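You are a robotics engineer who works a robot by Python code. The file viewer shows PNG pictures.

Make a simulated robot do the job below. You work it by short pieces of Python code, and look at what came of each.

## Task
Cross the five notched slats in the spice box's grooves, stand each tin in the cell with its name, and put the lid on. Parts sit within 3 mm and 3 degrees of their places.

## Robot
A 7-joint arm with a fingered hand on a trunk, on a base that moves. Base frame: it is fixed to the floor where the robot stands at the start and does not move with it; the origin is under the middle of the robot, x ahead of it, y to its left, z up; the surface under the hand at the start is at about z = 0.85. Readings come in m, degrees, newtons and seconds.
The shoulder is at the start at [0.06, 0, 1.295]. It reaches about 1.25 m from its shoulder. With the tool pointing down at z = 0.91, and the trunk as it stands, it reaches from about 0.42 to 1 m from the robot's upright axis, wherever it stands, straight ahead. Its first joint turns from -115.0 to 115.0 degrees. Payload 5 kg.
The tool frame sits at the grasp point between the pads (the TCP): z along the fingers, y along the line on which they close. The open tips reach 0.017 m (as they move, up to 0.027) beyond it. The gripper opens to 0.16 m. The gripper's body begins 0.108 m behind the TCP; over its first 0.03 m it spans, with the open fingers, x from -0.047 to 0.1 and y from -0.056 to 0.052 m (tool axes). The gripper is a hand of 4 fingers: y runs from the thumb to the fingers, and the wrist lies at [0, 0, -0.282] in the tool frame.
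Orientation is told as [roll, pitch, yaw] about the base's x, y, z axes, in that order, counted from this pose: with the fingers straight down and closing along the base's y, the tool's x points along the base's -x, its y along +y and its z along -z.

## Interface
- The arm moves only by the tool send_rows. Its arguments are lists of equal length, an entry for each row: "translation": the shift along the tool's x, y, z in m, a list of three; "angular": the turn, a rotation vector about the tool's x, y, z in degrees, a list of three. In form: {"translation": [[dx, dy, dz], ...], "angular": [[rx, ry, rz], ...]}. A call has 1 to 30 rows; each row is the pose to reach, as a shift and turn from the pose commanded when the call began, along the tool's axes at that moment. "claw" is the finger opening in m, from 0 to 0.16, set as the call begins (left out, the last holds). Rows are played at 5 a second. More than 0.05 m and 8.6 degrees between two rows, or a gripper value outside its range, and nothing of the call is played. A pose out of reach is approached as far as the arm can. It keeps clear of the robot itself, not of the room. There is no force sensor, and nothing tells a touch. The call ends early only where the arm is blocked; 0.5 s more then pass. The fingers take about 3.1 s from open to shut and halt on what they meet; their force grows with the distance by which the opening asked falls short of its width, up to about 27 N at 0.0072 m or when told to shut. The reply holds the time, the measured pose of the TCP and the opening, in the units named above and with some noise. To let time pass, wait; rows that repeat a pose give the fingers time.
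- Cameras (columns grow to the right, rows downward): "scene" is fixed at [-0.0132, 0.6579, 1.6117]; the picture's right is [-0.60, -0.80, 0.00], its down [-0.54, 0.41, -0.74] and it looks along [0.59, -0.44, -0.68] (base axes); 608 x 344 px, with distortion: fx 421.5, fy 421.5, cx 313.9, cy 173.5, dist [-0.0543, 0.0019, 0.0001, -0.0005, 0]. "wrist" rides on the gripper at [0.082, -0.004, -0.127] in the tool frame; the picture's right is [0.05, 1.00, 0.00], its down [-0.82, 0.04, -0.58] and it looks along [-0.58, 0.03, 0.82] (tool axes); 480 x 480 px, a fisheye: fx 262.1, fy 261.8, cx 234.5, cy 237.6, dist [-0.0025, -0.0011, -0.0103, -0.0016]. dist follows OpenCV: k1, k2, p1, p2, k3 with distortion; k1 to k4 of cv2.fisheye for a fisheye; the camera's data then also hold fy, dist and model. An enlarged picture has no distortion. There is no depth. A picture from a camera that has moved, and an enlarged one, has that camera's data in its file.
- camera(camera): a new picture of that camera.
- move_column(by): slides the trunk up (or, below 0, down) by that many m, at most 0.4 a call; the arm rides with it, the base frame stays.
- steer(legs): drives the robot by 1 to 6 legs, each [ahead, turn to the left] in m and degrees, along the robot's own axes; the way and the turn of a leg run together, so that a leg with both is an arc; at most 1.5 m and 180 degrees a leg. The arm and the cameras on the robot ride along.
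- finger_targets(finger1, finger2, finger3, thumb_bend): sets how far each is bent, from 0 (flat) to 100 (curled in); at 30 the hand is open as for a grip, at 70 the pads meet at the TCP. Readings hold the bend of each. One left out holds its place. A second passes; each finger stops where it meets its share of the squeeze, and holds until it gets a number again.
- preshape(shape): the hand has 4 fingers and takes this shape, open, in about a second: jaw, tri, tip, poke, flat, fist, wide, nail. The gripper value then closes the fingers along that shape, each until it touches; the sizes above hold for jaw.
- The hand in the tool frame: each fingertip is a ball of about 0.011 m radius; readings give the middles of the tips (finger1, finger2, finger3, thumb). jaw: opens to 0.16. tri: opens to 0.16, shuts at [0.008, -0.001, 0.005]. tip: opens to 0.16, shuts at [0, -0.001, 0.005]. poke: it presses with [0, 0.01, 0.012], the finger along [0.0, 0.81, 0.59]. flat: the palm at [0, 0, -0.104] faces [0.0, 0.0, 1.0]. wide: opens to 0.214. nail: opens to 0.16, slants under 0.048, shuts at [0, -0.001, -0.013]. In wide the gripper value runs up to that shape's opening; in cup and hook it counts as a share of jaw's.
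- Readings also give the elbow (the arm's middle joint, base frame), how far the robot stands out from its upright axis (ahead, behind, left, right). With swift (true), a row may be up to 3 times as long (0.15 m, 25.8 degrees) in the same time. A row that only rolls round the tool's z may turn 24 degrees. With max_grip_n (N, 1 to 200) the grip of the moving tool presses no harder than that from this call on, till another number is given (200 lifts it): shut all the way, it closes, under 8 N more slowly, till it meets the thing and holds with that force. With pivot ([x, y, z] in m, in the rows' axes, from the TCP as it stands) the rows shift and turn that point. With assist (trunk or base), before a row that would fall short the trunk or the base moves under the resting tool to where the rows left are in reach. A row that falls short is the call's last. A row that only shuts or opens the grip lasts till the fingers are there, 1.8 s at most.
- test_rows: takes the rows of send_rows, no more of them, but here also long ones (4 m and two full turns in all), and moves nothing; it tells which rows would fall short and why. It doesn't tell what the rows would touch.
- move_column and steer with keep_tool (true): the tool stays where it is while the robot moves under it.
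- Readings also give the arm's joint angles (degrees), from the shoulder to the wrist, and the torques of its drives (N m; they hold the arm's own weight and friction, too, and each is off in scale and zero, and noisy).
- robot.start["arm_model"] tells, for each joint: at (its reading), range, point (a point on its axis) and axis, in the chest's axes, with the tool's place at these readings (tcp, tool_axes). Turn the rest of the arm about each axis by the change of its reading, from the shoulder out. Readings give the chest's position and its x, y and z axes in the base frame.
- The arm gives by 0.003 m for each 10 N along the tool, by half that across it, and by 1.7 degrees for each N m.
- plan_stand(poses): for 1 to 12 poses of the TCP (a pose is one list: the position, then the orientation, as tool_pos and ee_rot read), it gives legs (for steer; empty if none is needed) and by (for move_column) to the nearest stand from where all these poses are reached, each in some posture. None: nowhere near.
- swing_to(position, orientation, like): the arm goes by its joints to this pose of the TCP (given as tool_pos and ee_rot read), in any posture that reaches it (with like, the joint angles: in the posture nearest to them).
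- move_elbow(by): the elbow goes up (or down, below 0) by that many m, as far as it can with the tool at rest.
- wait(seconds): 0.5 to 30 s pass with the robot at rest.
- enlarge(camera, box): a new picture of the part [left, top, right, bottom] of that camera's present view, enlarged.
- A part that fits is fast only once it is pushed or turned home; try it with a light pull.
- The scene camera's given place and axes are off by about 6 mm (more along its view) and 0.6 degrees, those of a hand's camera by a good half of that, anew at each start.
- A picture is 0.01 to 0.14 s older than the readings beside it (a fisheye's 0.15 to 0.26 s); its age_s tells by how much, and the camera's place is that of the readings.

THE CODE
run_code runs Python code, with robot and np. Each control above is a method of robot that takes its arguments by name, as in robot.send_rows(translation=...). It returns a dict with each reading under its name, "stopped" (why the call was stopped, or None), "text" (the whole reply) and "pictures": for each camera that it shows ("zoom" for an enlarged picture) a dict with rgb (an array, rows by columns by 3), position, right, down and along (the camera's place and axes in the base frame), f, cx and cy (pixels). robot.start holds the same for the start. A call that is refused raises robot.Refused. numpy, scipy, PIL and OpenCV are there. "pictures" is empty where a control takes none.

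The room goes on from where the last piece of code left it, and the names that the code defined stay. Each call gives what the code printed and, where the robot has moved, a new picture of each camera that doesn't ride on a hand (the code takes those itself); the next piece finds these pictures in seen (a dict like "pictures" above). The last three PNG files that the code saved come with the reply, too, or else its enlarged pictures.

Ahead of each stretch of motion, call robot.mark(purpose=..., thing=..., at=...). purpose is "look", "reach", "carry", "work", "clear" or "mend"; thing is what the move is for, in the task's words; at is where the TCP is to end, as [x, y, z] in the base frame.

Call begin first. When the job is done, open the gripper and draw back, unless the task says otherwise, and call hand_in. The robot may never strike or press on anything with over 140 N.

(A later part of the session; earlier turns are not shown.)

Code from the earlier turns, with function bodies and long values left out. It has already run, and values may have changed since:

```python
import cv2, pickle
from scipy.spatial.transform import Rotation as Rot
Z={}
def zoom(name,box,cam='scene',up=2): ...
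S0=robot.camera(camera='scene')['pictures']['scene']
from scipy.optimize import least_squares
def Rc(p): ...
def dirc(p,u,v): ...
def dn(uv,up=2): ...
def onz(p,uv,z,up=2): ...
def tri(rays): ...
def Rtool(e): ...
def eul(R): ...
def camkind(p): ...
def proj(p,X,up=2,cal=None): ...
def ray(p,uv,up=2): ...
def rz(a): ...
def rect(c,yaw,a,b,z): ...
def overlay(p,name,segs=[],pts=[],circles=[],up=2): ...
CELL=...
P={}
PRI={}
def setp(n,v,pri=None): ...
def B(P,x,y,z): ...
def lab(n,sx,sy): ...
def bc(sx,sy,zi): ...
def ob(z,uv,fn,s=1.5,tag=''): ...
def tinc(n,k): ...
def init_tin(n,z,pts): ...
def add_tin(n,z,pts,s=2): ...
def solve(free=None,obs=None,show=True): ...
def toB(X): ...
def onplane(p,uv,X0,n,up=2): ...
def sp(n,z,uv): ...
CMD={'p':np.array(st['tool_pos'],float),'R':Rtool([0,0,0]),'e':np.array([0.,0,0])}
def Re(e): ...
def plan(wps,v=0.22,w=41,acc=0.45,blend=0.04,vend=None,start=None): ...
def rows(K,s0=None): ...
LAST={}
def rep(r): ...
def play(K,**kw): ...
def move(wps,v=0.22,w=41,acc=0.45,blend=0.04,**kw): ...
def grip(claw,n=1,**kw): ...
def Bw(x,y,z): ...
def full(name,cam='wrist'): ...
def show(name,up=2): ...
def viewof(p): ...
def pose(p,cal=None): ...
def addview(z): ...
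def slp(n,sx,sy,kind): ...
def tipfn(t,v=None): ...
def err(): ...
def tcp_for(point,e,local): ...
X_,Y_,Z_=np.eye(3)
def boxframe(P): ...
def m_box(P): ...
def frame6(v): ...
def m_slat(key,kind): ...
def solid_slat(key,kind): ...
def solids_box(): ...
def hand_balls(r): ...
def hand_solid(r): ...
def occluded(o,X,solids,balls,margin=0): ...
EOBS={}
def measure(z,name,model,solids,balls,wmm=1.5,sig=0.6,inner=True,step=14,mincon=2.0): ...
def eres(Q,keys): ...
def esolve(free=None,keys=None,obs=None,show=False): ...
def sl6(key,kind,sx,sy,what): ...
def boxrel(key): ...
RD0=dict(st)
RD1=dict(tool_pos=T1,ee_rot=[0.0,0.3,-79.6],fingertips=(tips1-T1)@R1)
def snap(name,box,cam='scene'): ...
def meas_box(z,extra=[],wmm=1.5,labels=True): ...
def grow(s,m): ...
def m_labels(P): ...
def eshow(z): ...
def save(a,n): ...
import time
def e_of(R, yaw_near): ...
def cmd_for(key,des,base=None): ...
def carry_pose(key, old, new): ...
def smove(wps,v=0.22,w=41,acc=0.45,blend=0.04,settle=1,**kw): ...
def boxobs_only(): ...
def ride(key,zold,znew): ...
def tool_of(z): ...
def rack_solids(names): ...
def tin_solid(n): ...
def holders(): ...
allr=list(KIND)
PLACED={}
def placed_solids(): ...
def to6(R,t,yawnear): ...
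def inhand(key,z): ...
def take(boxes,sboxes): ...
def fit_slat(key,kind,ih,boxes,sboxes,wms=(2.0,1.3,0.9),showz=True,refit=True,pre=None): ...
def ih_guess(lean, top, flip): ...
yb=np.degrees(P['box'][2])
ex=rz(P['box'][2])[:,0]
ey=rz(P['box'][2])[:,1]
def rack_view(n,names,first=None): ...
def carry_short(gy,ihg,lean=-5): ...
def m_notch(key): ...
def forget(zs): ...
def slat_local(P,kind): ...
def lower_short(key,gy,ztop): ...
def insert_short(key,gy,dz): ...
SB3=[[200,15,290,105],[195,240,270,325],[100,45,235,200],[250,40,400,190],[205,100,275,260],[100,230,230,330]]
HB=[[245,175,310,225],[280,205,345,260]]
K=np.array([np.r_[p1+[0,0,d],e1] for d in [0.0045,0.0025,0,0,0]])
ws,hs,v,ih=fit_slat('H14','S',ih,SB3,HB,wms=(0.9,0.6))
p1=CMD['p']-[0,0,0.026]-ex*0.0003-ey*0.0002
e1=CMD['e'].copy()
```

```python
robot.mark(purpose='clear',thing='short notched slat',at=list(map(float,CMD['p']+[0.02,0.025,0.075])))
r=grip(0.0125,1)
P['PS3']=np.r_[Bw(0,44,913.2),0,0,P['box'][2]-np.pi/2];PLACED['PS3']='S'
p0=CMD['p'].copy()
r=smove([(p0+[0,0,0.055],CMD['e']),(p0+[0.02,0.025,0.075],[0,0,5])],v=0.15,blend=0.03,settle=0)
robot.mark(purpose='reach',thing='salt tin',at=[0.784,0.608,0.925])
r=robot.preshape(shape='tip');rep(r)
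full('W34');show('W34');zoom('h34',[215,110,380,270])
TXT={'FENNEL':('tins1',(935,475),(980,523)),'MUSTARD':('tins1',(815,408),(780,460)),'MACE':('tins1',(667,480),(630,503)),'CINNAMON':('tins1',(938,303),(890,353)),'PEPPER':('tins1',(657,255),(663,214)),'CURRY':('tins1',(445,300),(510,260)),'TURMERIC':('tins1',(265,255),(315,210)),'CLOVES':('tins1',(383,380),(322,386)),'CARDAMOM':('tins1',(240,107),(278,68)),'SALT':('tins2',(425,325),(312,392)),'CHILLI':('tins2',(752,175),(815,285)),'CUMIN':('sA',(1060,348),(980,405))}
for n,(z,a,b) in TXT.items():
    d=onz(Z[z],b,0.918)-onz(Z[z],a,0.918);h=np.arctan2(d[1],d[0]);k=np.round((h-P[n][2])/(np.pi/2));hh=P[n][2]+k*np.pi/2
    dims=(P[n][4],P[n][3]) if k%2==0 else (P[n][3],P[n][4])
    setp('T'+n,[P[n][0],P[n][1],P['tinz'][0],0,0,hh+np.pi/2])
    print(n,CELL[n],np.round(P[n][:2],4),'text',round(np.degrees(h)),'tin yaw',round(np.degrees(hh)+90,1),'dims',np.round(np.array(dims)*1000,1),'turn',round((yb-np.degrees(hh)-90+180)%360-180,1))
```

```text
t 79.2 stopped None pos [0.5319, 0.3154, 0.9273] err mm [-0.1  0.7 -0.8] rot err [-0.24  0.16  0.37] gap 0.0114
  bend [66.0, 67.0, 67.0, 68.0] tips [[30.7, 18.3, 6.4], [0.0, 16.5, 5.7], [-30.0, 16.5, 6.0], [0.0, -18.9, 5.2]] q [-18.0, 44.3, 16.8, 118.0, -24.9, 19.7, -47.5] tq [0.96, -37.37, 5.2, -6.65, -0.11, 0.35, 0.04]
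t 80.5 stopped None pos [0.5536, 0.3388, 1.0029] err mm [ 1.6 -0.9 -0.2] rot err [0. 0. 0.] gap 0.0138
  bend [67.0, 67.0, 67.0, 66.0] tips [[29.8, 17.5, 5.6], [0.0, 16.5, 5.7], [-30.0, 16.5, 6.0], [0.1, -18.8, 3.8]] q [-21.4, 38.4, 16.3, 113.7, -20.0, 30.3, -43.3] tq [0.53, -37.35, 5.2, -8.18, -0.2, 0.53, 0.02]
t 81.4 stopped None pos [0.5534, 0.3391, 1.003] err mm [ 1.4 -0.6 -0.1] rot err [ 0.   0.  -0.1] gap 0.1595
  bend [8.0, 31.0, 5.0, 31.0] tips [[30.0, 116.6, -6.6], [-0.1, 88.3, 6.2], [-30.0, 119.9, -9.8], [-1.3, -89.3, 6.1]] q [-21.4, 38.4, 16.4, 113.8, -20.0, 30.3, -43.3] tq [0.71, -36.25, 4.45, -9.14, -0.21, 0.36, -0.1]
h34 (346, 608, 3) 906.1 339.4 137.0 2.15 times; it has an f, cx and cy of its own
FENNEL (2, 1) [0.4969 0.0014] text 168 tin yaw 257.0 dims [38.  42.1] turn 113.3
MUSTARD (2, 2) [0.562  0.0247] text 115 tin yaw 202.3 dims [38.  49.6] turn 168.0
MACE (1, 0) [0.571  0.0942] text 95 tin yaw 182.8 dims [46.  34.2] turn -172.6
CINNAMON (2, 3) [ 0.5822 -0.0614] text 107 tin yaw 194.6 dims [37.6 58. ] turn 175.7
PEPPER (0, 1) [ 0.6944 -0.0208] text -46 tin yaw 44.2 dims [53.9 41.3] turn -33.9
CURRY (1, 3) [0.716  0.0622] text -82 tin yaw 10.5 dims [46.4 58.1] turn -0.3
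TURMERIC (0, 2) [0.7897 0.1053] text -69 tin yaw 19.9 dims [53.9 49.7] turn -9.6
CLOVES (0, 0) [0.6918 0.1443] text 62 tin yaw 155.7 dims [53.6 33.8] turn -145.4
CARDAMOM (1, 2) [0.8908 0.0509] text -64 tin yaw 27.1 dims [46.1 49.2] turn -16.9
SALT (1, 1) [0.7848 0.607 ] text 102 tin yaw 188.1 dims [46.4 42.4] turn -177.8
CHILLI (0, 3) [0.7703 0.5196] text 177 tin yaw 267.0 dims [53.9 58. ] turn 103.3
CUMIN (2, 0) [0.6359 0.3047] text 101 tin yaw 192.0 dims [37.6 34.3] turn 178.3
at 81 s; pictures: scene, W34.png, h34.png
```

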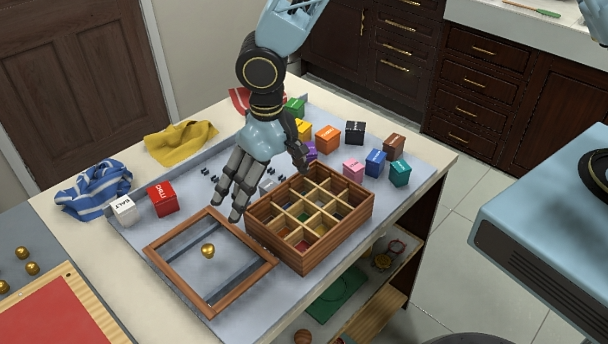

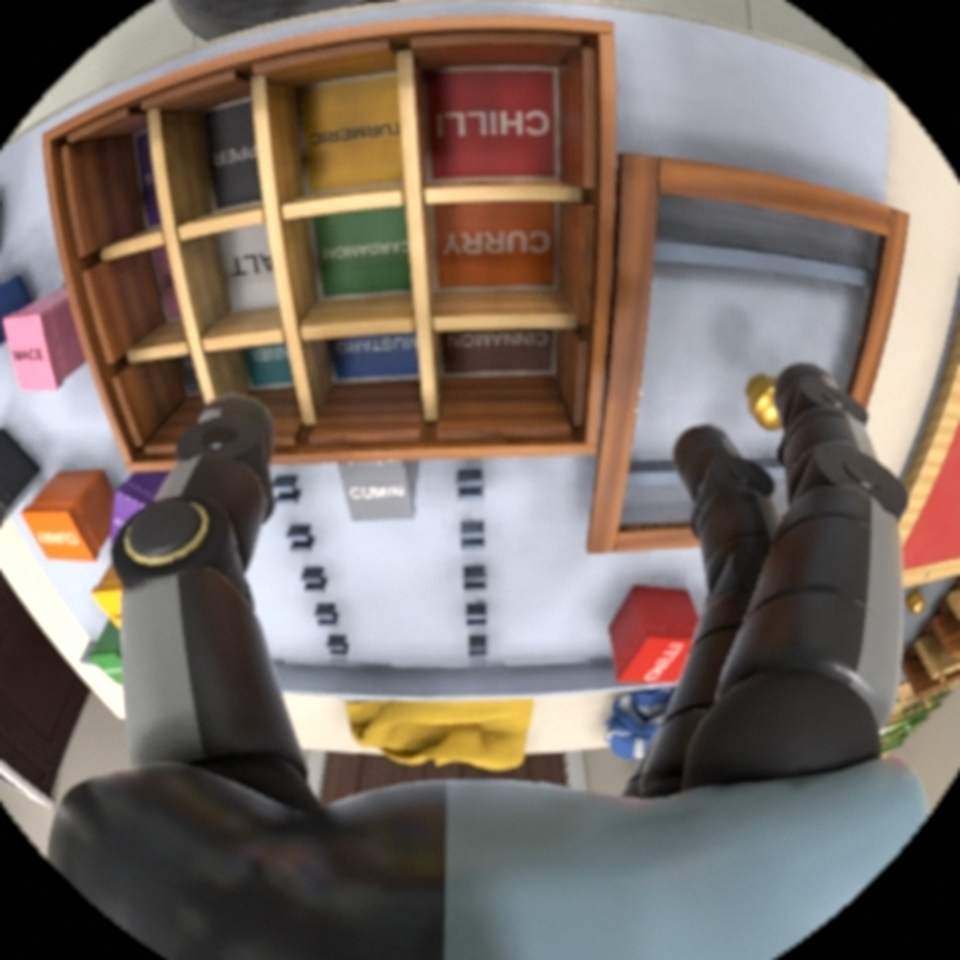

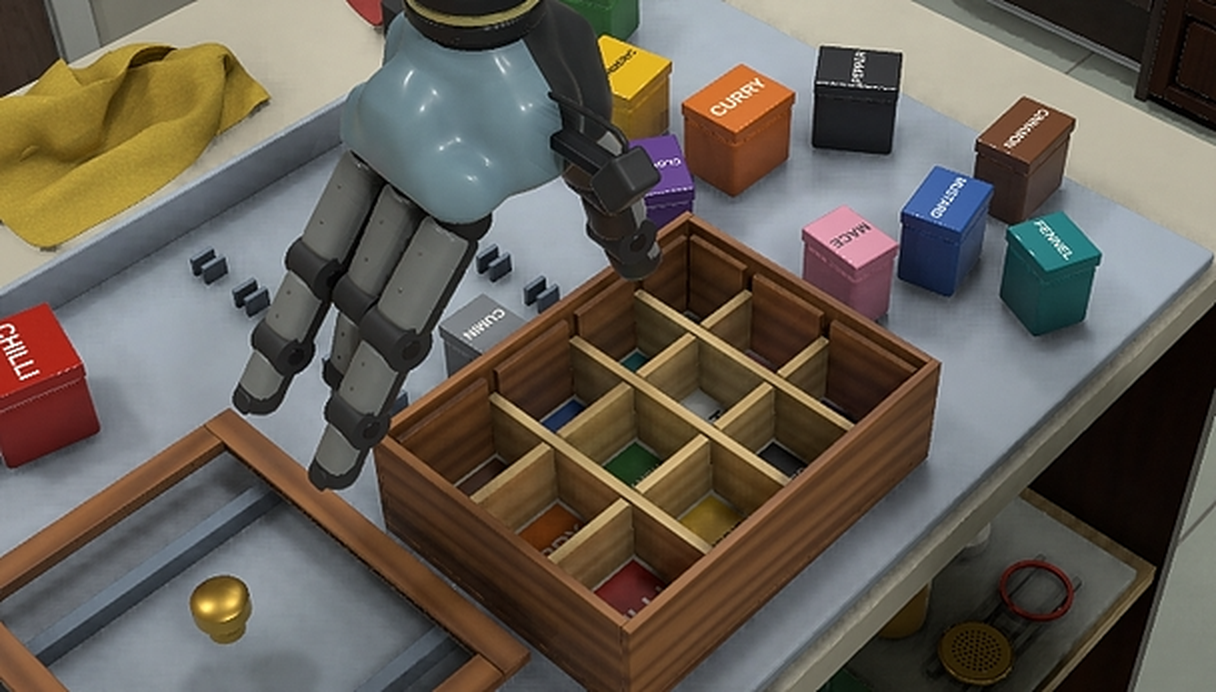

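```python
def chain(x,b):
    y0,z0,L1,L2,L3,a1,a2,a3,b1,b2,b3=x;t=(b-30)/40
    A=np.radians([a1+b1*t,a2+b2*t,a3+b3*t]);p=[np.array([y0,z0])]
    for L,a in zip([L1,L2,L3],A): p.append(p[-1]+L*np.array([np.sin(a),np.cos(a)]))
    return np.array(p)
FD=[(30,1,71.4,-59,1),(30,2,85.2,-20.3,1),(30,3,90.5,6.5,.4),(66.9,1,47.5,-54.5,1),(66.9,2,33.3,-15,1),(66.9,3,17,5.8,.4),(8,3,116.6,-6.6,.6),(5,3,119.9,-9.8,.6),(70,3,10.9,5.6,.4),(31,3,88.3,6.2,.6)]
TD=[(30,1,70.1,-56.5,1),(30,2,87.4,-18.4,1),(30,3,92.6,4,.5),(66,1,58.7,-52.6,1),(66,2,34.3,-18.9,1),(66,3,20.6,4.5,.4),(69.5,3,13.5,3.8,.4),(31,3,89.3,6.1,.8)]
def fitchain(D):
    f=lambda x: np.r_[np.concatenate([(chain(x,b)[j]-[y,z])/s for b,j,y,z,s in D]),(x[0]-35)/8,(x[1]+110)/8]
    s=least_squares(f,[35,-110,62,41,27,34,20,11,-25,-45,-55]);print(s.x,s.cost);return s.x
XF=fitchain(FD);XT=fitchain(TD)
for b in [30,40,45,50,55,58,60,65,70]: print(b,chain(XF,b)[1:].ravel().round(1),chain(XT,b)[1:].ravel().round(1))
zoom('lid2',[160,205,260,290])
```

```text
[  66.0033 -139.7396   85.2761   41.104    28.9437    1.2728   33.8584   -9.4654  -15.6298  -56.8537  -24.7326] 234.72586661307702
[  33.7619 -110.6834   63.6637   41.5696   25.9532   34.7787   24.2543   11.4828  -15.0305  -64.7713  -46.7935] 21.355669071297086
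30 [ 67.9 -54.5  90.8 -20.4  86.    8.2] [ 70.1 -58.4  87.2 -20.5  92.3   4.9]
40 [ 62.1 -54.6  75.9 -15.8  68.1  12. ] [ 66.6 -56.1  72.4 -15.   72.3  11. ]
45 [ 59.2 -54.7  68.1 -14.6  58.8  12.8] [ 64.8 -55.1  64.7 -13.5  62.   12.3]
50 [ 56.3 -55.   60.2 -14.1  49.4  12.8] [ 62.9 -54.1  57.  -12.9  51.7  12.5]
55 [ 53.4 -55.4  52.2 -14.3  40.   11.9] [ 61.1 -53.2  49.4 -13.3  41.5  11.5]
58 [ 51.7 -55.7  47.4 -14.8  34.4  11. ] [ 59.9 -52.6  45.  -13.9  35.5  10.3]
60 [ 50.5 -55.9  44.3 -15.3  30.7  10.3] [ 59.2 -52.3  42.  -14.4  31.6   9.4]
65 [ 47.7 -56.5  36.4 -16.9  21.5   7.9] [ 57.2 -51.5  34.9 -16.4  22.2   6.2]
70 [ 44.9 -57.1  28.8 -19.3  12.5   4.7] [ 55.3 -50.8  28.3 -19.2  13.3   2. ]
lid2 (346, 608, 3) 1687.4 723.3 -126.2 4.00 times; it has an f, cx and cy of its own
at 81 s; pictures: lid2.png
```

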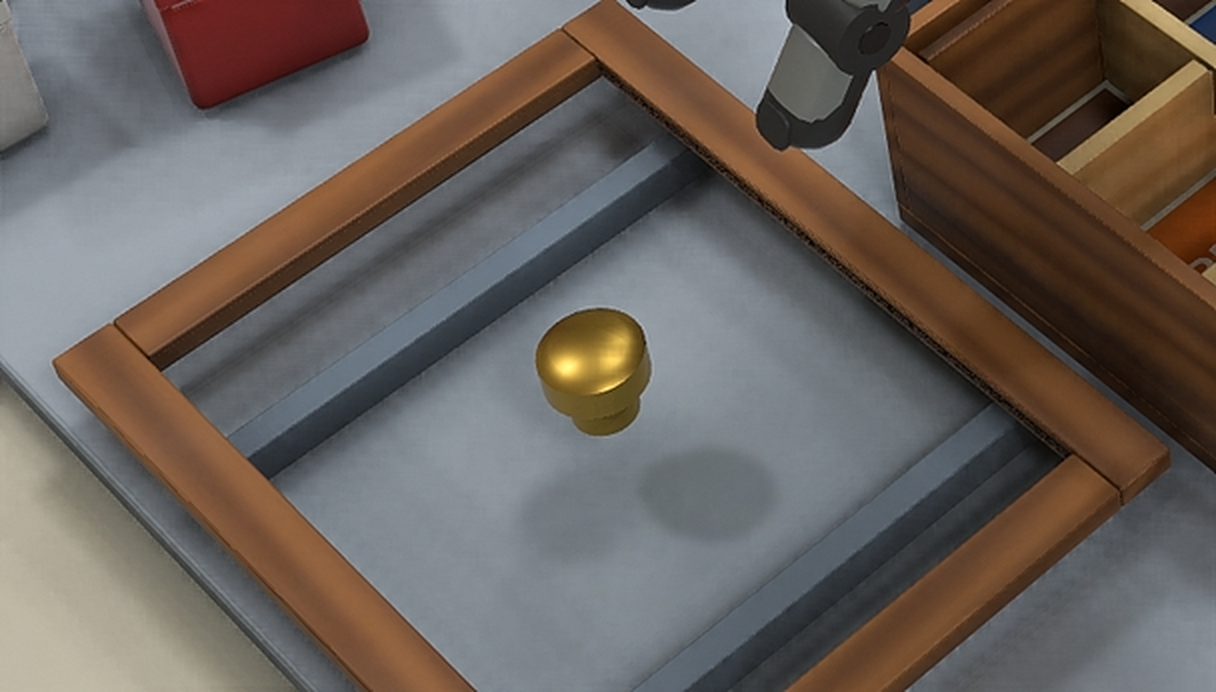

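```python
XF=fitchain([d for d in FD if d[0]>20])
for b in [30,40,45,50,55,58,60,65,70]: print(b,chain(XF,b)[1:].ravel().round(1))
bs=np.linspace(25,72,200);FT=np.array([chain(XF,b) for b in bs]);TT=np.array([chain(XT,b) for b in bs])
def hand_spheres(gap):
    yt=gap*500+11
    f=FT[np.argmin(np.abs(FT[:,3,0]-(yt-0.5)))];t=TT[np.argmin(np.abs(TT[:,3,0]-(yt+0.5)))]
    ch=[('f2',np.c_[np.zeros(4),f],[14,13.5,12.5,11]),('th',np.c_[np.zeros(4),-t[:,0],t[:,1]],[16,16,14,13]),
        ('f1',np.array([[30,35,-112],[30,78,-63],[30,101.5,-29],[30,116.6,-6.6]]),[14,13.5,12.5,11]),('f3',np.array([[-30,35,-112],[-30,79,-64],[-30,104,-32],[-30,119.9,-9.8]]),[14,13.5,12.5,11])]
    out=[]
    for n,c,r in ch:
        for i in range(3):
            for s in np.linspace(0,1,8): out.append((n,(c[i]*(1-s)+c[i+1]*s)/1000,(r[i]*(1-s)+r[i+1]*s)/1000))
    return out,(f[3,1]+t[3,1])/2000
def clearance(T,R,gap,obst):
    sp,_=hand_spheres(gap);C=T+np.array([s[1] for s in sp])@R.T;rr=np.array([s[2] for s in sp]);res=[]
    for name,(Ro,c,hs) in obst:
        q=np.abs((C-c)@Ro)-hs;d=np.linalg.norm(np.maximum(q,0),axis=1)+np.minimum(q.max(1),0)-rr;i=np.argmin(d);res.append((round(d[i]*1000,1),name,sp[i][0]))
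    return sorted(res)[:3]
CX=[-52.15,8.0,60.1];CY=[-90.1,-42,14,78.1];DX=[54,46,38];DY=[34,42,50,58]
def tdim(n): i,j=CELL[n];return np.array([DX[i],DY[j]])/1000
TH=0.055
def tsolid(n,v=None):
    R,t=frame6(P['T'+n] if v is None else v);return (R,t+R@[0,0,-TH/2],np.r_[tdim(n)/2,TH/2])
def target(n): i,j=CELL[n];return np.r_[Bw(CX[i],CY[j],926.1),0,0,P['box'][2]]
def world_obst(loose,placed):
    return [('box',s) for s in solids_box()]+[(k,solid_slat(k,v)) for k,v in PLACED.items()]+[(n,tsolid(n)) for n in loose]+[('in '+n,tsolid(n,target(n))) for n in placed]
ORDER=['SALT','CARDAMOM','MACE','TURMERIC','CURRY','MUSTARD','PEPPER','FENNEL','CLOVES','CUMIN','CINNAMON','CHILLI']
def options(n,loose,placed,d=0.005):
    for ax,ys in [('x',[-90,90]),('y',[0,-180])]:
        w=tdim(n)[0 if ax=='x' else 1]
        for y in ys:
            _,zt=hand_spheres(w);R=Re([0,0,np.degrees(P['T'+n][5])+y]);T=P['T'+n][:3]-[0,0,d]-R@[0,0,zt]
            cp=clearance(T,R,w+0.012,world_obst([m for m in loose if m!=n],[]))
            tg=target(n);R=Re([0,0,yb+y]);ob_=world_obst([m for m in loose if m!=n],placed)
            for h in np.arange(0,0.035,0.0005):
                c=min(clearance(tg[:3]+[0,0,h-d]-R@[0,0,zt],R,g,ob_)[0] for g in (w-0.003,w+0.005))
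                if c[0]>0.5: break
            pk=(np.degrees(P['T'+n][5])+y+225)%360-225
            print('  ',n,ax,'pick yaw',round(pk),'place',round(yb+y),'pick clr',cp[:2],'drop',round(h*1000,1),c[1:])
for i,n in enumerate(ORDER): options(n,ORDER[i:],ORDER[:i])
```

```text
[  45.7438 -115.4309   61.4571   41.527    27.122    24.6086   19.6024   10.886   -25.093   -42.88    -51.6969] 7.919795500915522
30 [ 71.3 -59.6  85.3 -20.4  90.4   6.2]
40 [ 65.1 -57.1  71.5 -16.1  70.5  11. ]
45 [ 61.9 -56.1  64.4 -14.7  60.4  12.1]
50 [ 58.6 -55.3  57.3 -13.8  50.3  12.4]
55 [ 55.3 -54.7  50.1 -13.5  40.2  11.7]
58 [ 53.3 -54.4  45.8 -13.6  34.2  10.9]
60 [ 51.9 -54.3  42.9 -13.8  30.2  10.2]
65 [ 48.6 -54.   35.8 -14.5  20.5   7.9]
70 [ 45.2 -54.   28.8 -15.8  11.1   4.7]
   SALT x pick yaw 98 place -80 pick clr [(np.float64(41.3), 'CHILLI', 'f2'), (np.float64(169.1), 'box', 'f1')] drop 5.5 ('PL2', 'th')
   SALT x pick yaw -82 place 100 pick clr [(np.float64(39.5), 'CHILLI', 'th'), (np.float64(226.3), 'box', 'th')] drop 5.0 ('PL1', 'th')
   SALT y pick yaw -172 place 10 pick clr [(np.float64(6.1), 'CHILLI', 'f3'), (np.float64(189.2), 'CUMIN', 'f3')] drop 5.0 ('PS1', 'th')
   SALT y pick yaw 8 place -170 pick clr [(np.float64(6.4), 'CHILLI', 'th'), (np.float64(238.9), 'box', 'th')] drop 5.0 ('PS2', 'th')
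   CARDAMOM x pick yaw -63 place -80 pick clr [(np.float64(53.0), 'TURMERIC', 'th'), (np.float64(90.9), 'CURRY', 'th')] drop 5.5 ('PL2', 'th')
   CARDAMOM x pick yaw 117 place 100 pick clr [(np.float64(23.1), 'CURRY', 'f3'), (np.float64(40.8), 'TURMERIC', 'f3')] drop 5.0 ('PL1', 'th')
   CARDAMOM y pick yaw 27 place 10 pick clr [(np.float64(2.5), 'TURMERIC', 'f1'), (np.float64(77.7), 'CLOVES', 'f1')] drop 19.0 ('in SALT', 'th')
   CARDAMOM y pick yaw -153 place -170 pick clr [(np.float64(33.1), 'TURMERIC', 'th'), (np.float64(119.8), 'CURRY', 'th')] drop 17.5 ('in SALT', 'f2')
   MACE x pick yaw 93 place -80 pick clr [(np.float64(7.5), 'box', 'f3'), (np.float64(7.5), 'box', 'f3')] drop 5.5 ('PL2', 'th')
   MACE x pick yaw -87 place 100 pick clr [(np.float64(1.1), 'CLOVES', 'f1'), (np.float64(4.3), 'CURRY', 'f3')] drop 5.0 ('PL1', 'th')
   MACE y pick yaw -177 place 10 pick clr [(np.float64(-7.8), 'MUSTARD', 'f2'), (np.float64(4.0), 'box', 'th')] drop 29.5 ('box', 'th')
   MACE y pick yaw 3 place -170 pick clr [(np.float64(-9.8), 'MUSTARD', 'th'), (np.float64(4.8), 'PS1', 'f1')] drop 28.5 ('box', 'f2')
   TURMERIC x pick yaw -70 place -80 pick clr [(np.float64(-1.8), 'CURRY', 'th'), (np.float64(32.3), 'CLOVES', 'th')] drop 29.5 ('box', 'th')
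   TURMERIC x pick yaw 110 place 100 pick clr [(np.float64(0.2), 'CURRY', 'f2'), (np.float64(17.9), 'PEPPER', 'f1')] drop 28.0 ('box', 'f2')
   TURMERIC y pick yaw 20 place 10 pick clr [(np.float64(39.1), 'CLOVES', 'f1'), (np.float64(51.2), 'CURRY', 'th')] drop 5.0 ('PS2', 'th')
   TURMERIC y pick yaw -160 place -170 pick clr [(np.float64(37.5), 'CLOVES', 'th'), (np.float64(52.5), 'CURRY', 'th')] drop 6.5 ('box', 'f3')
   CURRY x pick yaw -79 place -80 pick clr [(np.float64(34.6), 'PEPPER', 'th'), (np.float64(55.3), 'CLOVES', 'f2')] drop 5.0 ('PL2', 'th')
   CURRY x pick yaw 101 place 100 pick clr [(np.float64(10.6), 'MUSTARD', 'f1'), (np.float64(32.9), 'CINNAMON', 'f1')] drop 5.0 ('PL1', 'th')
   CURRY y pick yaw 11 place 10 pick clr [(np.float64(-2.6), 'CLOVES', 'f2'), (np.float64(6.3), 'PEPPER', 'th')] drop 28.0 ('box', 'f2')
   CURRY y pick yaw -169 place -170 pick clr [(np.float64(-4.8), 'CLOVES', 'th'), (np.float64(8.3), 'PEPPER', 'f2')] drop 29.5 ('box', 'th')
   MUSTARD x pick yaw 112 place -80 pick clr [(np.float64(-5.8), 'FENNEL', 'f2'), (np.float64(45.4), 'CINNAMON', 'f2')] drop 28.5 ('box', 'f2')
   MUSTARD x pick yaw -68 place 100 pick clr [(np.float64(-7.9), 'FENNEL', 'th'), (np.float64(24.8), 'PEPPER', 'f3')] drop 29.5 ('box', 'th')
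   MUSTARD y pick yaw -158 place 10 pick clr [(np.float64(3.3), 'CINNAMON', 'f2'), (np.float64(41.5), 'FENNEL', 'th')] drop 5.0 ('PS2', 'th')
   MUSTARD y pick yaw 22 place -170 pick clr [(np.float64(-4.1), 'box', 'f3'), (np.float64(1.5), 'CINNAMON', 'th')] drop 10.0 ('box', 'f1')
   PEPPER x pick yaw -46 place -80 pick clr [(np.float64(44.1), 'CINNAMON', 'th'), (np.float64(49.8), 'CLOVES', 'f1')] drop 29.5 ('box', 'th')
   PEPPER x pick yaw 134 place 100 pick clr [(np.float64(5.0), 'CINNAMON', 'f3'), (np.float64(86.5), 'FENNEL', 'f3')] drop 28.0 ('box', 'f2')
   PEPPER y pick yaw 44 place 10 pick clr [(np.float64(51.4), 'CLOVES', 'f3'), (np.float64(56.6), 'CINNAMON', 'f1')] drop 17.5 ('in TURMERIC', 'f2')
   PEPPER y pick yaw -136 place -170 pick clr [(np.float64(67.5), 'CINNAMON', 'th'), (np.float64(102.5), 'CLOVES', 'th')] drop 19.0 ('in TURMERIC', 'th')
   FENNEL x pick yaw -193 place -80 pick clr [(np.float64(56.8), 'CINNAMON', 'f2'), (np.float64(78.7), 'box', 'th')] drop 28.5 ('box', 'f2')
   FENNEL x pick yaw -13 place 100 pick clr [(np.float64(11.8), 'box', 'f1'), (np.float64(17.0), 'box', 'f1')] drop 29.5 ('box', 'th')
   FENNEL y pick yaw -103 place 10 pick clr [(np.float64(5.3), 'CINNAMON', 'f3'), (np.float64(110.1), 'box', 'th')] drop 17.5 ('in MUSTARD', 'f2')
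   FENNEL y pick yaw 77 place -170 pick clr [(np.float64(21.6), 'CINNAMON', 'th'), (np.float64(85.0), 'box', 'f3')] drop 19.0 ('in MUSTARD', 'th')
   CLOVES x pick yaw 66 place -80 pick clr [(np.float64(-12.1), 'box', 'f1'), (np.float64(-9.0), 'box', 'f1')] drop 29.5 ('box', 'th')
   CLOVES x pick yaw -114 place 100 pick clr [(np.float64(1.9), 'box', 'th'), (np.float64(1.9), 'box', 'th')] drop 28.0 ('box', 'f2')
   CLOVES y pick yaw -204 place 10 pick clr [(np.float64(63.2), 'box', 'f2'), (np.float64(63.2), 'box', 'f2')] drop 29.5 ('box', 'th')
   CLOVES y pick yaw -24 place -170 pick clr [(np.float64(51.7), 'CUMIN', 'f1'), (np.float64(61.6), 'box', 'th')] drop 28.5 ('box', 'f2')
   CUMIN x pick yaw 102 place -80 pick clr [(np.float64(-13.3), 'box', 'f2'), (np.float64(-11.7), 'box', 'f2')] drop 28.5 ('box', 'f2')
   CUMIN x pick yaw -78 place 100 pick clr [(np.float64(-14.9), 'box', 'th'), (np.float64(-12.9), 'box', 'th')] drop 29.5 ('box', 'th')
   CUMIN y pick yaw -168 place 10 pick clr [(np.float64(-6.8), 'box', 'f3'), (np.float64(-3.5), 'box', 'f3')] drop 29.5 ('box', 'th')
   CUMIN y pick yaw 12 place -170 pick clr [(np.float64(-7.8), 'box', 'f1'), (np.float64(-7.8), 'box', 'f1')] drop 28.5 ('box', 'f2')
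   CINNAMON x pick yaw 105 place -80 pick clr [(np.float64(185.2), 'box', 'f3'), (np.float64(185.2), 'box', 'f3')] drop 28.5 ('box', 'f2')
   CINNAMON x pick yaw -75 place 100 pick clr [(np.float64(169.7), 'box', 'f1'), (np.float64(169.7), 'box', 'f1')] drop 29.5 ('box', 'th')
   CINNAMON y pick yaw -165 place 10 pick clr [(np.float64(146.4), 'box', 'th'), (np.float64(153.5), 'box', 'th')] drop 28.0 ('box', 'f2')
   CINNAMON y pick yaw 15 place -170 pick clr [(np.float64(86.0), 'box', 'f3'), (np.float64(91.3), 'box', 'f3')] drop 29.5 ('box', 'th')
   CHILLI x pick yaw -183 place -80 pick clr [(np.float64(133.8), 'box', 'f3'), (np.float64(135.5), 'box', 'f3')] drop 29.5 ('box', 'th')
   CHILLI x pick yaw -3 place 100 pick clr [(np.float64(176.5), 'box', 'th'), (np.float64(176.5), 'box', 'th')] drop 28.0 ('box', 'f2')
   CHILLI y pick yaw -93 place 10 pick clr [(np.float64(159.6), 'box', 'th'), (np.float64(159.6), 'box', 'th')] drop 28.0 ('box', 'f2')
   CHILLI y pick yaw 87 place -170 pick clr [(np.float64(102.5), 'box', 'f1'), (np.float64(102.5), 'box', 'f1')] drop 29.5 ('box', 'th')
at 81 s; pictures: none, as the robot has not moved
```

```python
setp('td',[0.0,0.0016,0.0095,0.055],[.0005,.001,.002,.001])  # lid size change, body inset, lid height, height
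def tin_local(P,n):
    a,b=tdim(n)+P['td'][0];ins,hl,H=P['td'][1:];E=[];N=[];c=0.003
    for (A,Bq,z0,z1,top) in [(a/2,b/2,0,-hl,1),(a/2-ins/2,b/2-ins/2,-hl-0.002,-H,0)]:
        for s in(-1,1):
            zs=[(z0,Z_),(z1,-Z_)] if top else [(z1,-Z_)]
            for z,nz in zs:
                E+=[[[s*A,-Bq+c,z],[s*A,Bq-c,z]],[[-A+c,s*Bq,z],[A-c,s*Bq,z]]];N+=[[nz,s*X_],[nz,s*Y_]]
            if not top:
                for s2 in(-1,1): E+=[[[s*(A-0.0005),s2*(Bq-0.0005),z0],[s*(A-0.0005),s2*(Bq-0.0005),z1+c]]];N+=[[s*X_,s2*Y_]]
    return np.array(E),np.array(N)
def m_tin(key,n):
    def f(P):
        R,t=frame6(P[key]);E,N=tin_local(P,n);return E@R.T+t,N@R.T
    return f
def tin_solids(key,n,m=0):
    R,t=frame6(P[key]);a,b=tdim(n);ins,hl,H=P['td'][1:]
    return [(R,t+R@[0,0,-hl/2],np.array([a/2,b/2,hl/2])+m),(R,t+R@[0,0,-H/2],np.array([a/2-ins/2-0.0006,b/2-ins/2-0.0006,H/2])+m)]
for n in CELL: PRI['T'+n]=(P['T'+n].copy(),np.array([.003,.003,.0003,.0003,.0003,.05]))
snap('h35',[100,170,190,235]);snap('h35b',[250,165,300,200])
zs=['s0_0','s0_1','s0_2','s0_3','tins2','h35','w0_1','w0_2','w0_3','w0_4','w0_5','w0_6','w0_7','w1d','w1c']
for z in zs: Z[z].setdefault('rd',RD1 if z[:2]=='w1' else RD0)
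rk=rack_solids(allr)
for wm in [1.5,0.9]:
    for z in zs:
        for n in CELL:
            oth=[s for m in CELL if m!=n for s in tin_solids('T'+m,m,0.001)]
            measure(z,'T'+n,m_tin('T'+n,n),tin_solids('T'+n,n)+oth+[grow(s,0.001) for s in solids_box()]+(rk if z!='h35' else []),hand_balls(Z[z]['rd']),wm,inner=False,step=10,mincon=3)
    t0=time.time()
    for rep_ in range(2):
        for n in CELL: esolve(['T'+n],[k for k in EOBS if k[1]=='T'+n],[])
        esolve(['td'],[k for k in EOBS if k[1][0]=='T'],[])
print(P['td']*1000)
for n in CELL:
    ks=[k for k in EOBS if k[1]=='T'+n];print(n,P['T'+n][:3],np.degrees(P['T'+n][5]).round(2),(P['T'+n][:2]-P[n][:2])*1000,[(k[0],np.round(np.median(np.abs(eres(P,[k])*EOBS[k][3])),2)) for k in ks])
save(np.vstack([eshow('s0_1'),eshow('h35')]),'e1');save(np.hstack([eshow('w0_3'),eshow('w1d')]),'e2')
```

```text
[ 0.0219  1.1818  9.6512 53.9399]
CLOVES [0.6915 0.1443 0.9186] 156.41 [-0.2467  0.0784] [('s0_0', np.float64(0.24)), ('s0_1', np.float64(0.51)), ('w0_4', np.float64(0.54)), ('w0_5', np.float64(1.92)), ('w0_7', np.float64(1.6)), ('w1d', np.float64(0.5))]
PEPPER [ 0.6943 -0.0209  0.9185] 43.15 [-0.049  -0.0906] [('s0_0', np.float64(0.39)), ('s0_1', np.float64(0.46)), ('s0_2', np.float64(0.5)), ('s0_3', np.float64(0.58)), ('w0_4', np.float64(0.77)), ('w1d', np.float64(0.21))]
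TURMERIC [0.7902 0.1055 0.9183] 19.42 [0.5368 0.2114] [('s0_0', np.float64(0.48)), ('s0_1', np.float64(0.41)), ('w0_4', np.float64(0.89)), ('w0_5', np.float64(0.98)), ('w0_6', np.float64(1.35)), ('w0_7', np.float64(1.0)), ('w1d', np.float64(1.18))]
CHILLI [0.7709 0.5197 0.9181] 266.45 [0.5541 0.0698] [('tins2', np.float64(0.32)), ('h35', np.float64(0.39))]
MACE [0.571  0.094  0.9183] 182.61 [ 0.0361 -0.2209] [('s0_1', np.float64(0.6)), ('s0_2', np.float64(0.6)), ('s0_3', np.float64(0.21)), ('w0_3', np.float64(0.74))]
SALT [0.7861 0.6073 0.9182] 189.53 [1.2704 0.2712] [('tins2', np.float64(0.46)), ('h35', np.float64(0.48))]
CARDAMOM [0.8914 0.0508 0.9185] 27.3 [ 0.6368 -0.1116] [('s0_0', np.float64(0.43)), ('s0_1', np.float64(0.3)), ('w0_5', np.float64(1.41)), ('w0_6', np.float64(1.01))]
CURRY [0.7158 0.0624 0.9189] 10.64 [-0.1611  0.175 ] [('s0_0', np.float64(0.53)), ('s0_1', np.float64(0.44)), ('s0_2', np.float64(0.35)), ('s0_3', np.float64(0.72)), ('w0_4', np.float64(0.61)), ('w0_5', np.float64(0.82)), ('w0_7', np.float64(0.16)), ('w1d', np.float64(0.8))]
CUMIN [0.6358 0.3048 0.9184] 193.16 [-0.1349  0.0237] [('w1c', np.float64(0.33))]
FENNEL [0.4967 0.0015 0.9187] 257.3 [-0.2729  0.1336] [('s0_2', np.float64(0.39)), ('s0_3', np.float64(0.49)), ('w0_1', np.float64(0.61)), ('w0_3', np.float64(0.56))]
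MUSTARD [0.562  0.0245 0.9188] 202.85 [ 0.0411 -0.1607] [('s0_1', np.float64(0.24)), ('s0_2', np.float64(0.14)), ('s0_3', np.float64(0.48)), ('w0_1', np.float64(0.63)), ('w0_3', np.float64(0.84))]
CINNAMON [ 0.5824 -0.0614  0.9185] 194.36 [ 0.1367 -0.0037] [('s0_2', np.float64(0.14)), ('s0_3', np.float64(0.67)), ('w0_2', np.float64(1.8))]
at 81 s; pictures: e1.png, e2.png
```

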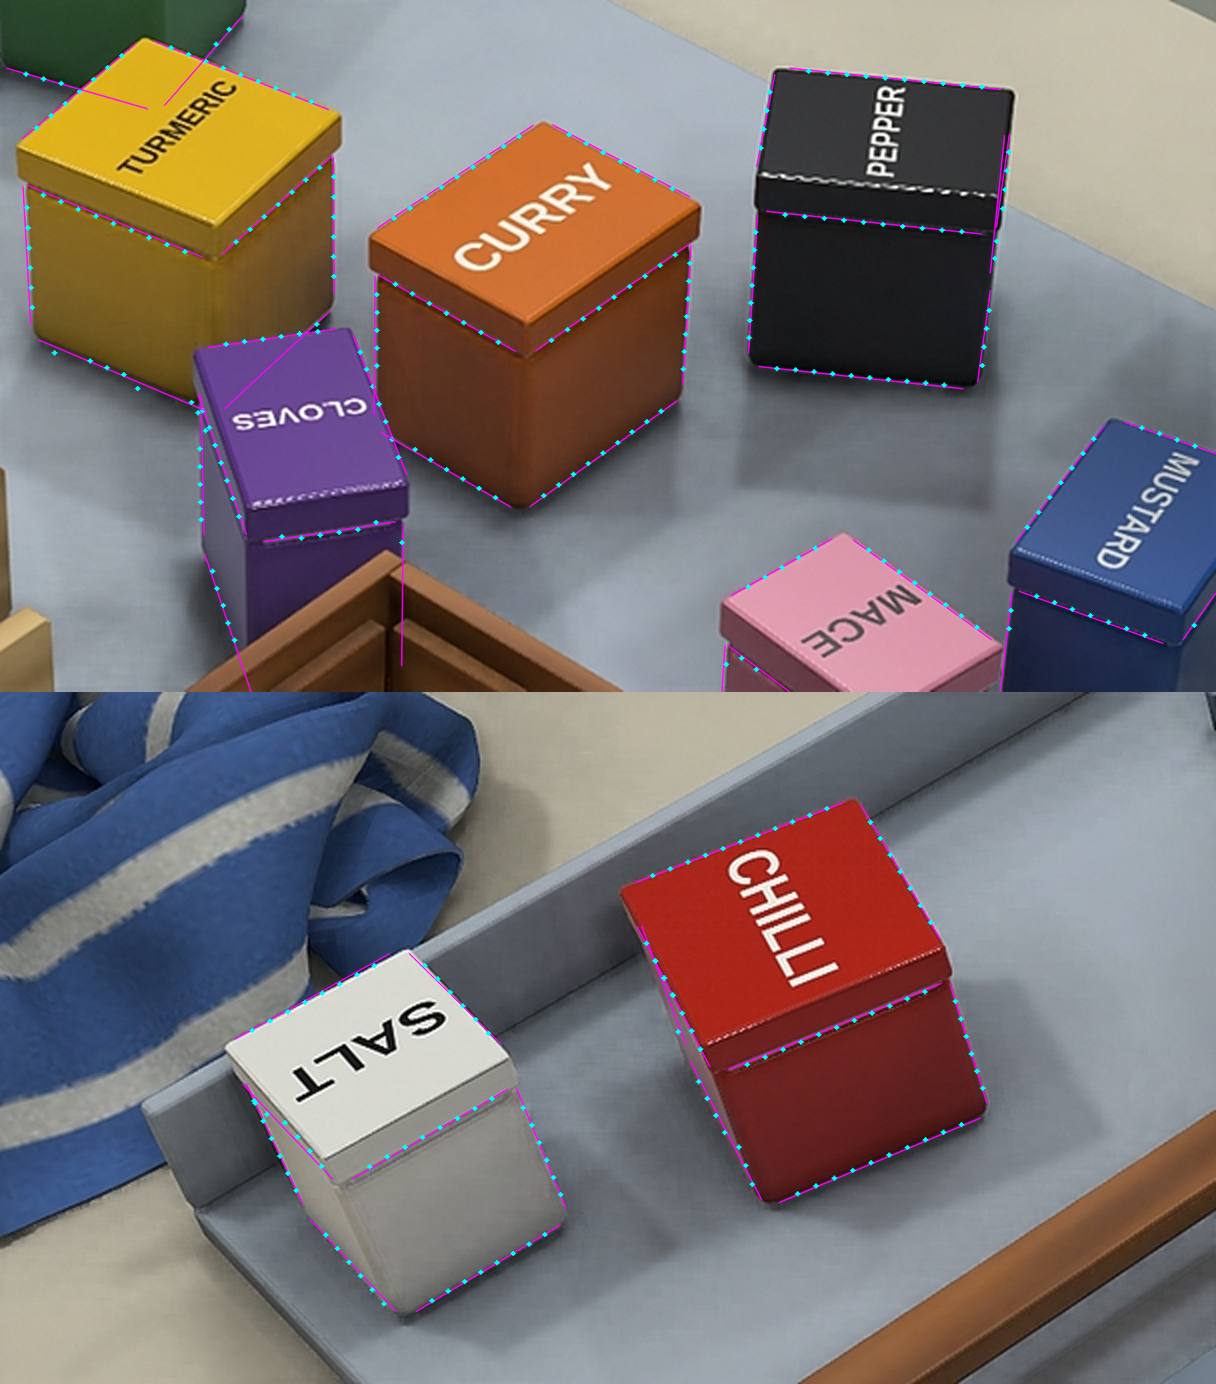

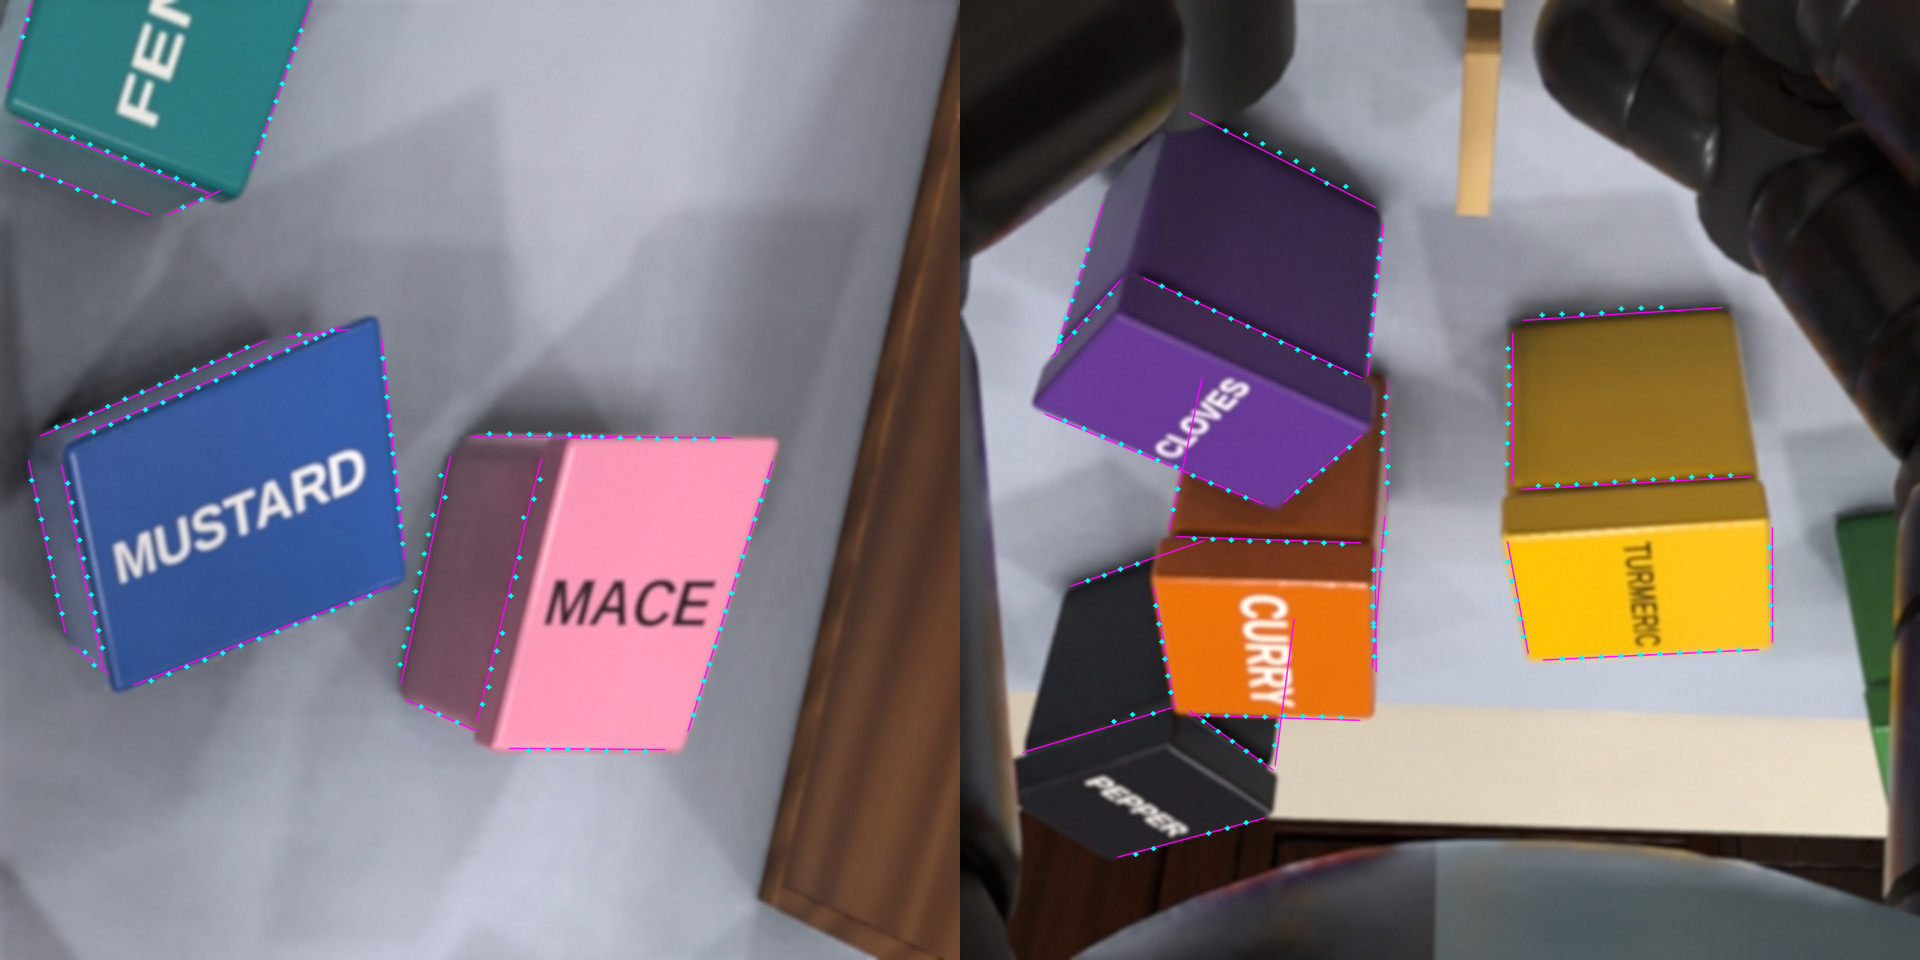

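```python
for k in [k for k in EOBS if k[1][0]=='T']: EOBS.pop(k)
P['td'][3]=0.0545
for n in CELL: P['T'+n][2]=0.9184;P['T'+n][3:5]=0
LOOSE=list(CELL);INBOX=[]
def wrapyaw(y): return (y+230)%360-230
def offs(yaw):
    # measured tool minus commanded pose, by wrist yaw
    return np.array([0.001,np.interp(yaw,[-80,10,100],[0.0002,0.0017,0.0017]),-0.0006])
def pick_pose(n,rel,d=0.005,tilt=0):
    w=tdim(n)[0 if abs(rel)==90 else 1];_,zt=hand_spheres(w-0.002)
    e=np.array([0,tilt,wrapyaw(np.degrees(P['T'+n][5])+rel)])
    return tcp_for(P['T'+n][:3]-[0,0,d],e,[0,0,zt+ZT]),e,w
ZT=0.0
des,e,w=pick_pose('SALT',-90);print(des,e,w)
p0=CMD['p'].copy()
K=plan([([des[0],des[1],0.985],e),(des+[0,0,0.03]-offs(e[2]),e)],v=0.22,blend=[(0.08,0.025)])
print(robot.test_rows(**rows(K))['text'])
robot.mark(purpose='reach',thing='salt tin',at=list(map(float,des)))
r=play(np.vstack([K,K[-1:],K[-1:]]),claw=w+0.012)
full('W36');show('W36');zoom('h36',[85,140,185,235])
```

```text
[0.7861 0.6073 0.9237] [ 0.      0.     99.5319] 0.046
every row is in reach
fingertips at the last pose, as now bent (base frame): [[0.677, 0.557, 0.961], [0.699, 0.591, 0.947], [0.663, 0.616, 0.964], [0.874, 0.62, 0.948]]
t 85.2 stopped None pos [0.7867, 0.6051, 0.9535] err mm [ 1.6 -0.5 -0.8] rot err [-0.1   0.1   0.43] gap 0.0584
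  bend [1.0, 56.0, 2.0, 55.0] tips [[29.5, 124.5, -15.5], [0.3, 39.1, 6.1], [-30.1, 123.2, -14.1], [0.1, -42.0, 3.7]] q [-30.9, 81.7, 37.1, 30.8, -38.5, 73.8, -139.4] tq [0.46, -56.66, 7.06, -12.84, -0.14, 0.5, 0.09]
h36 (346, 608, 3) 1507.1 951.7 121.8 3.58 times; it has an f, cx and cy of its own
at 85 s; pictures: scene, W36.png, h36.png
```

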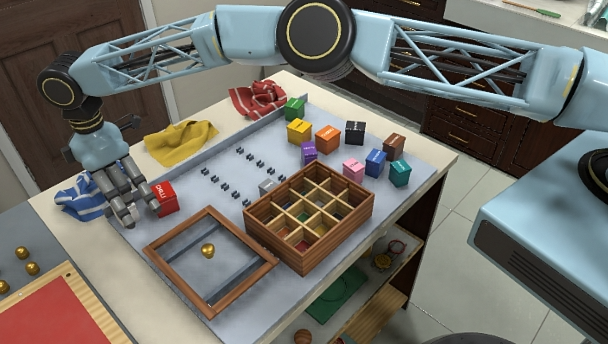

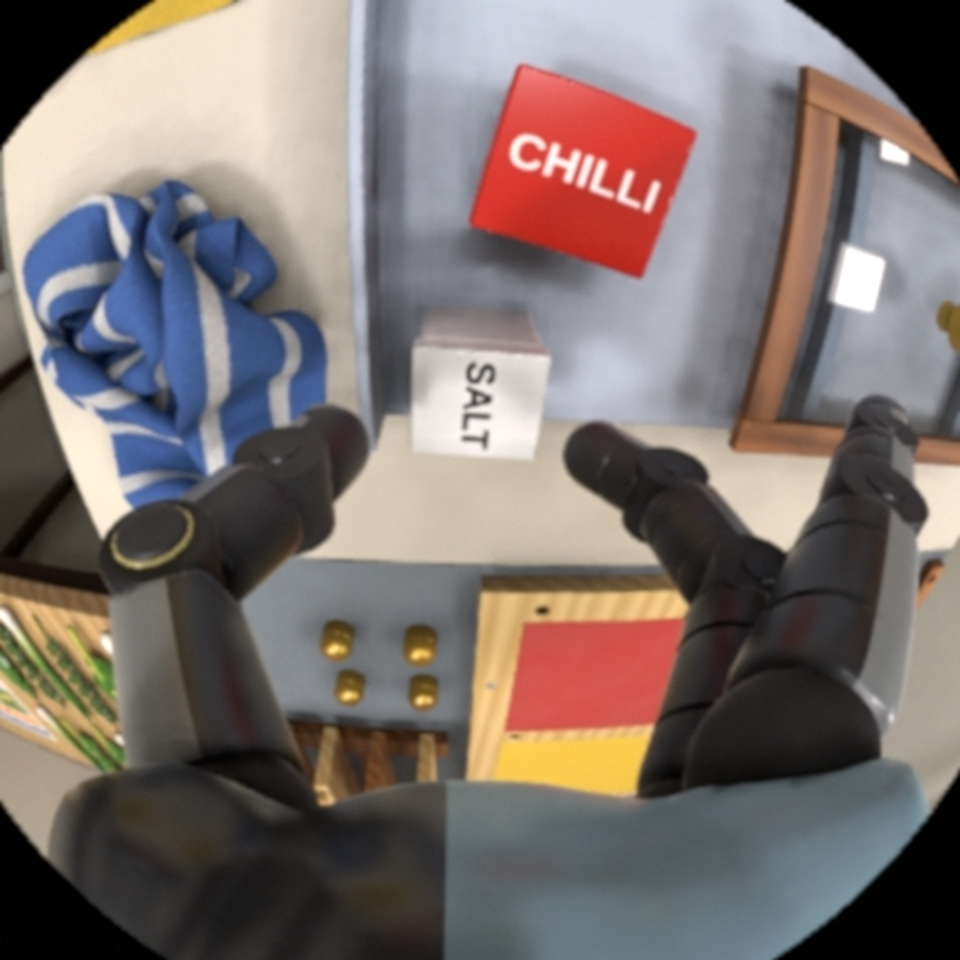

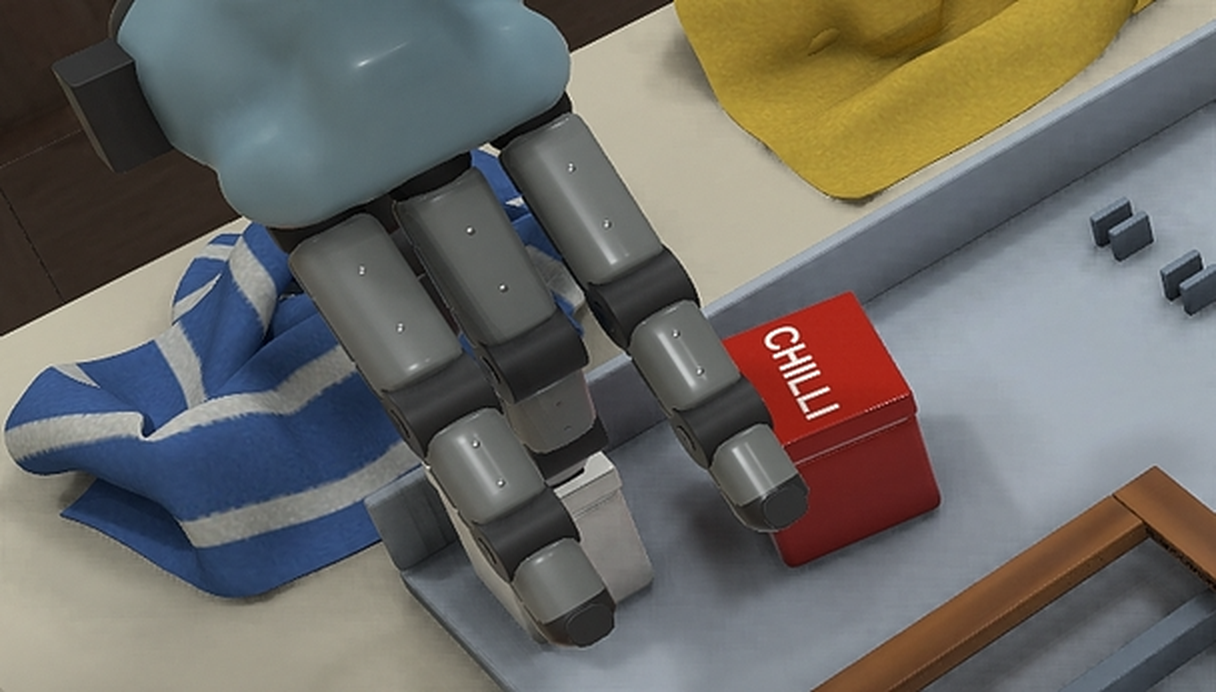

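```python
def hand_spheres(gap):
    yt=gap*500+11
    f=FT[np.argmin(np.abs(FT[:,3,0]-(yt-1.2)))].copy();t=TT[np.argmin(np.abs(TT[:,3,0]-(yt+1.2)))].copy()
    for c,z in((f,6.0),(t,3.9)):
        dz=c[3,1]-z;c[3,1]-=dz;c[2,1]-=dz*0.8;c[2,0]+=dz*0.4;c[1,0]+=dz*0.8
    ch=[('f2',np.c_[np.zeros(4),f],[14,13.5,12.5,11]),('th',np.c_[np.zeros(4),-t[:,0],t[:,1]],[16,16,14,13]),
        ('f1',np.array([[30,38,-112],[30,82,-66],[30,108,-36],[30,124,-14.5]]),[14,13.5,12.5,11]),('f3',np.array([[-30,38,-112],[-30,82,-66],[-30,108,-36],[-30,124,-14]]),[14,13.5,12.5,11])]
    out=[]
    for n,c,r in ch:
        for i in range(3):
            for s in np.linspace(0,1,8): out.append((n,(c[i]*(1-s)+c[i+1]*s)/1000,(r[i]*(1-s)+r[i+1]*s)/1000))
    return out,0.005
_hb=hand_balls
def hand_balls(r):
    if r.get('shape')!='tip': return _hb(r)
    T=np.array(r['tool_pos']);R=Rtool(r['ee_rot']);return [(T+R@c,rr+0.003) for n,c,rr in hand_spheres(r['finger_gap'])[0]]
LEAN=-2.0
def pick_pose(n,rel,d=0.005,tilt=0):
    w=tdim(n)[0 if abs(rel)==90 else 1]
    e=np.array([LEAN,tilt,wrapyaw(np.degrees(P['T'+n][5])+rel)])
    return tcp_for(P['T'+n][:3]-[0,0,d],e,[0,-0.0003,0.005]),e,w
def wbox_for(X,pad=12):
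    W=dict(robot.camera(camera='wrist')['pictures']['wrist']);q=proj(W,X,1);lo=np.maximum(q.min(0)-pad,0);hi=np.minimum(q.max(0)+pad,479);return [lo[0],lo[1],hi[0],hi[1]]
def sbox_for(X,pad=6):
    q=proj(S0,X,1);lo=np.maximum(q.min(0)-pad,0);hi=np.minimum(q.max(0)+pad,[607,343]);return [lo[0],lo[1],hi[0],hi[1]]
def corners(s):
    R,c,hs=s;return c+np.array([[a,b,d] for a in(-1,1) for b in(-1,1) for d in(-1,1)])*hs@R.T
def others(n): return [s for m in LOOSE if m!=n for s in tin_solids('T'+m,m,0.001)]+[s for m in INBOX if m!=n for s in tin_solids('T'+m,m,0.001)]+[grow(s,0.0005) for s in solids_box()]
def hover_fit(n,also=[]):
    ws,hs,v=take([wbox_for(corners(tsolid(m))) for m in [n]+also],[])
    PRI[v]=(np.zeros(6),np.array([.002,.002,.0005,.0008,.0008,.02]))
    for wm in [3,1.6,0.9]:
        for z,m in zip(ws,[n]+also): measure(z,'T'+m,m_tin('T'+m,m),tin_solids('T'+m,m)+others(m),hand_balls(LAST),wm,inner=False,step=12,mincon=3)
        esolve([v],[k for k in EOBS if k[0] in ws],[])
    T,R=tool_of(ws[0]);dR=Rot.from_matrix(R@CMD['R'].T).as_rotvec(degrees=True)
    print('view',P[v]*1000,'tool-cmd',(T-CMD['p'])*1000,dR,[np.round(np.median(np.abs(eres(P,[k])*EOBS[k][3])),2) for k in EOBS if k[0] in ws])
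    im=np.hstack([eshow(z) for z in ws]);forget(ws);return T-CMD['p'],dR[2],im
dT,dy,im=hover_fit('SALT',['CHILLI']);save(im,'e1')
```

```text
view [ 0.853  -2.5033  0.6563  0.2284 -6.5732 -3.8701] tool-cmd [4.1107 0.4519 0.6103] [-0.0158 -0.2772 -0.7238] [np.float64(1.73), np.float64(0.67)]
at 85 s; pictures: e1.png
```

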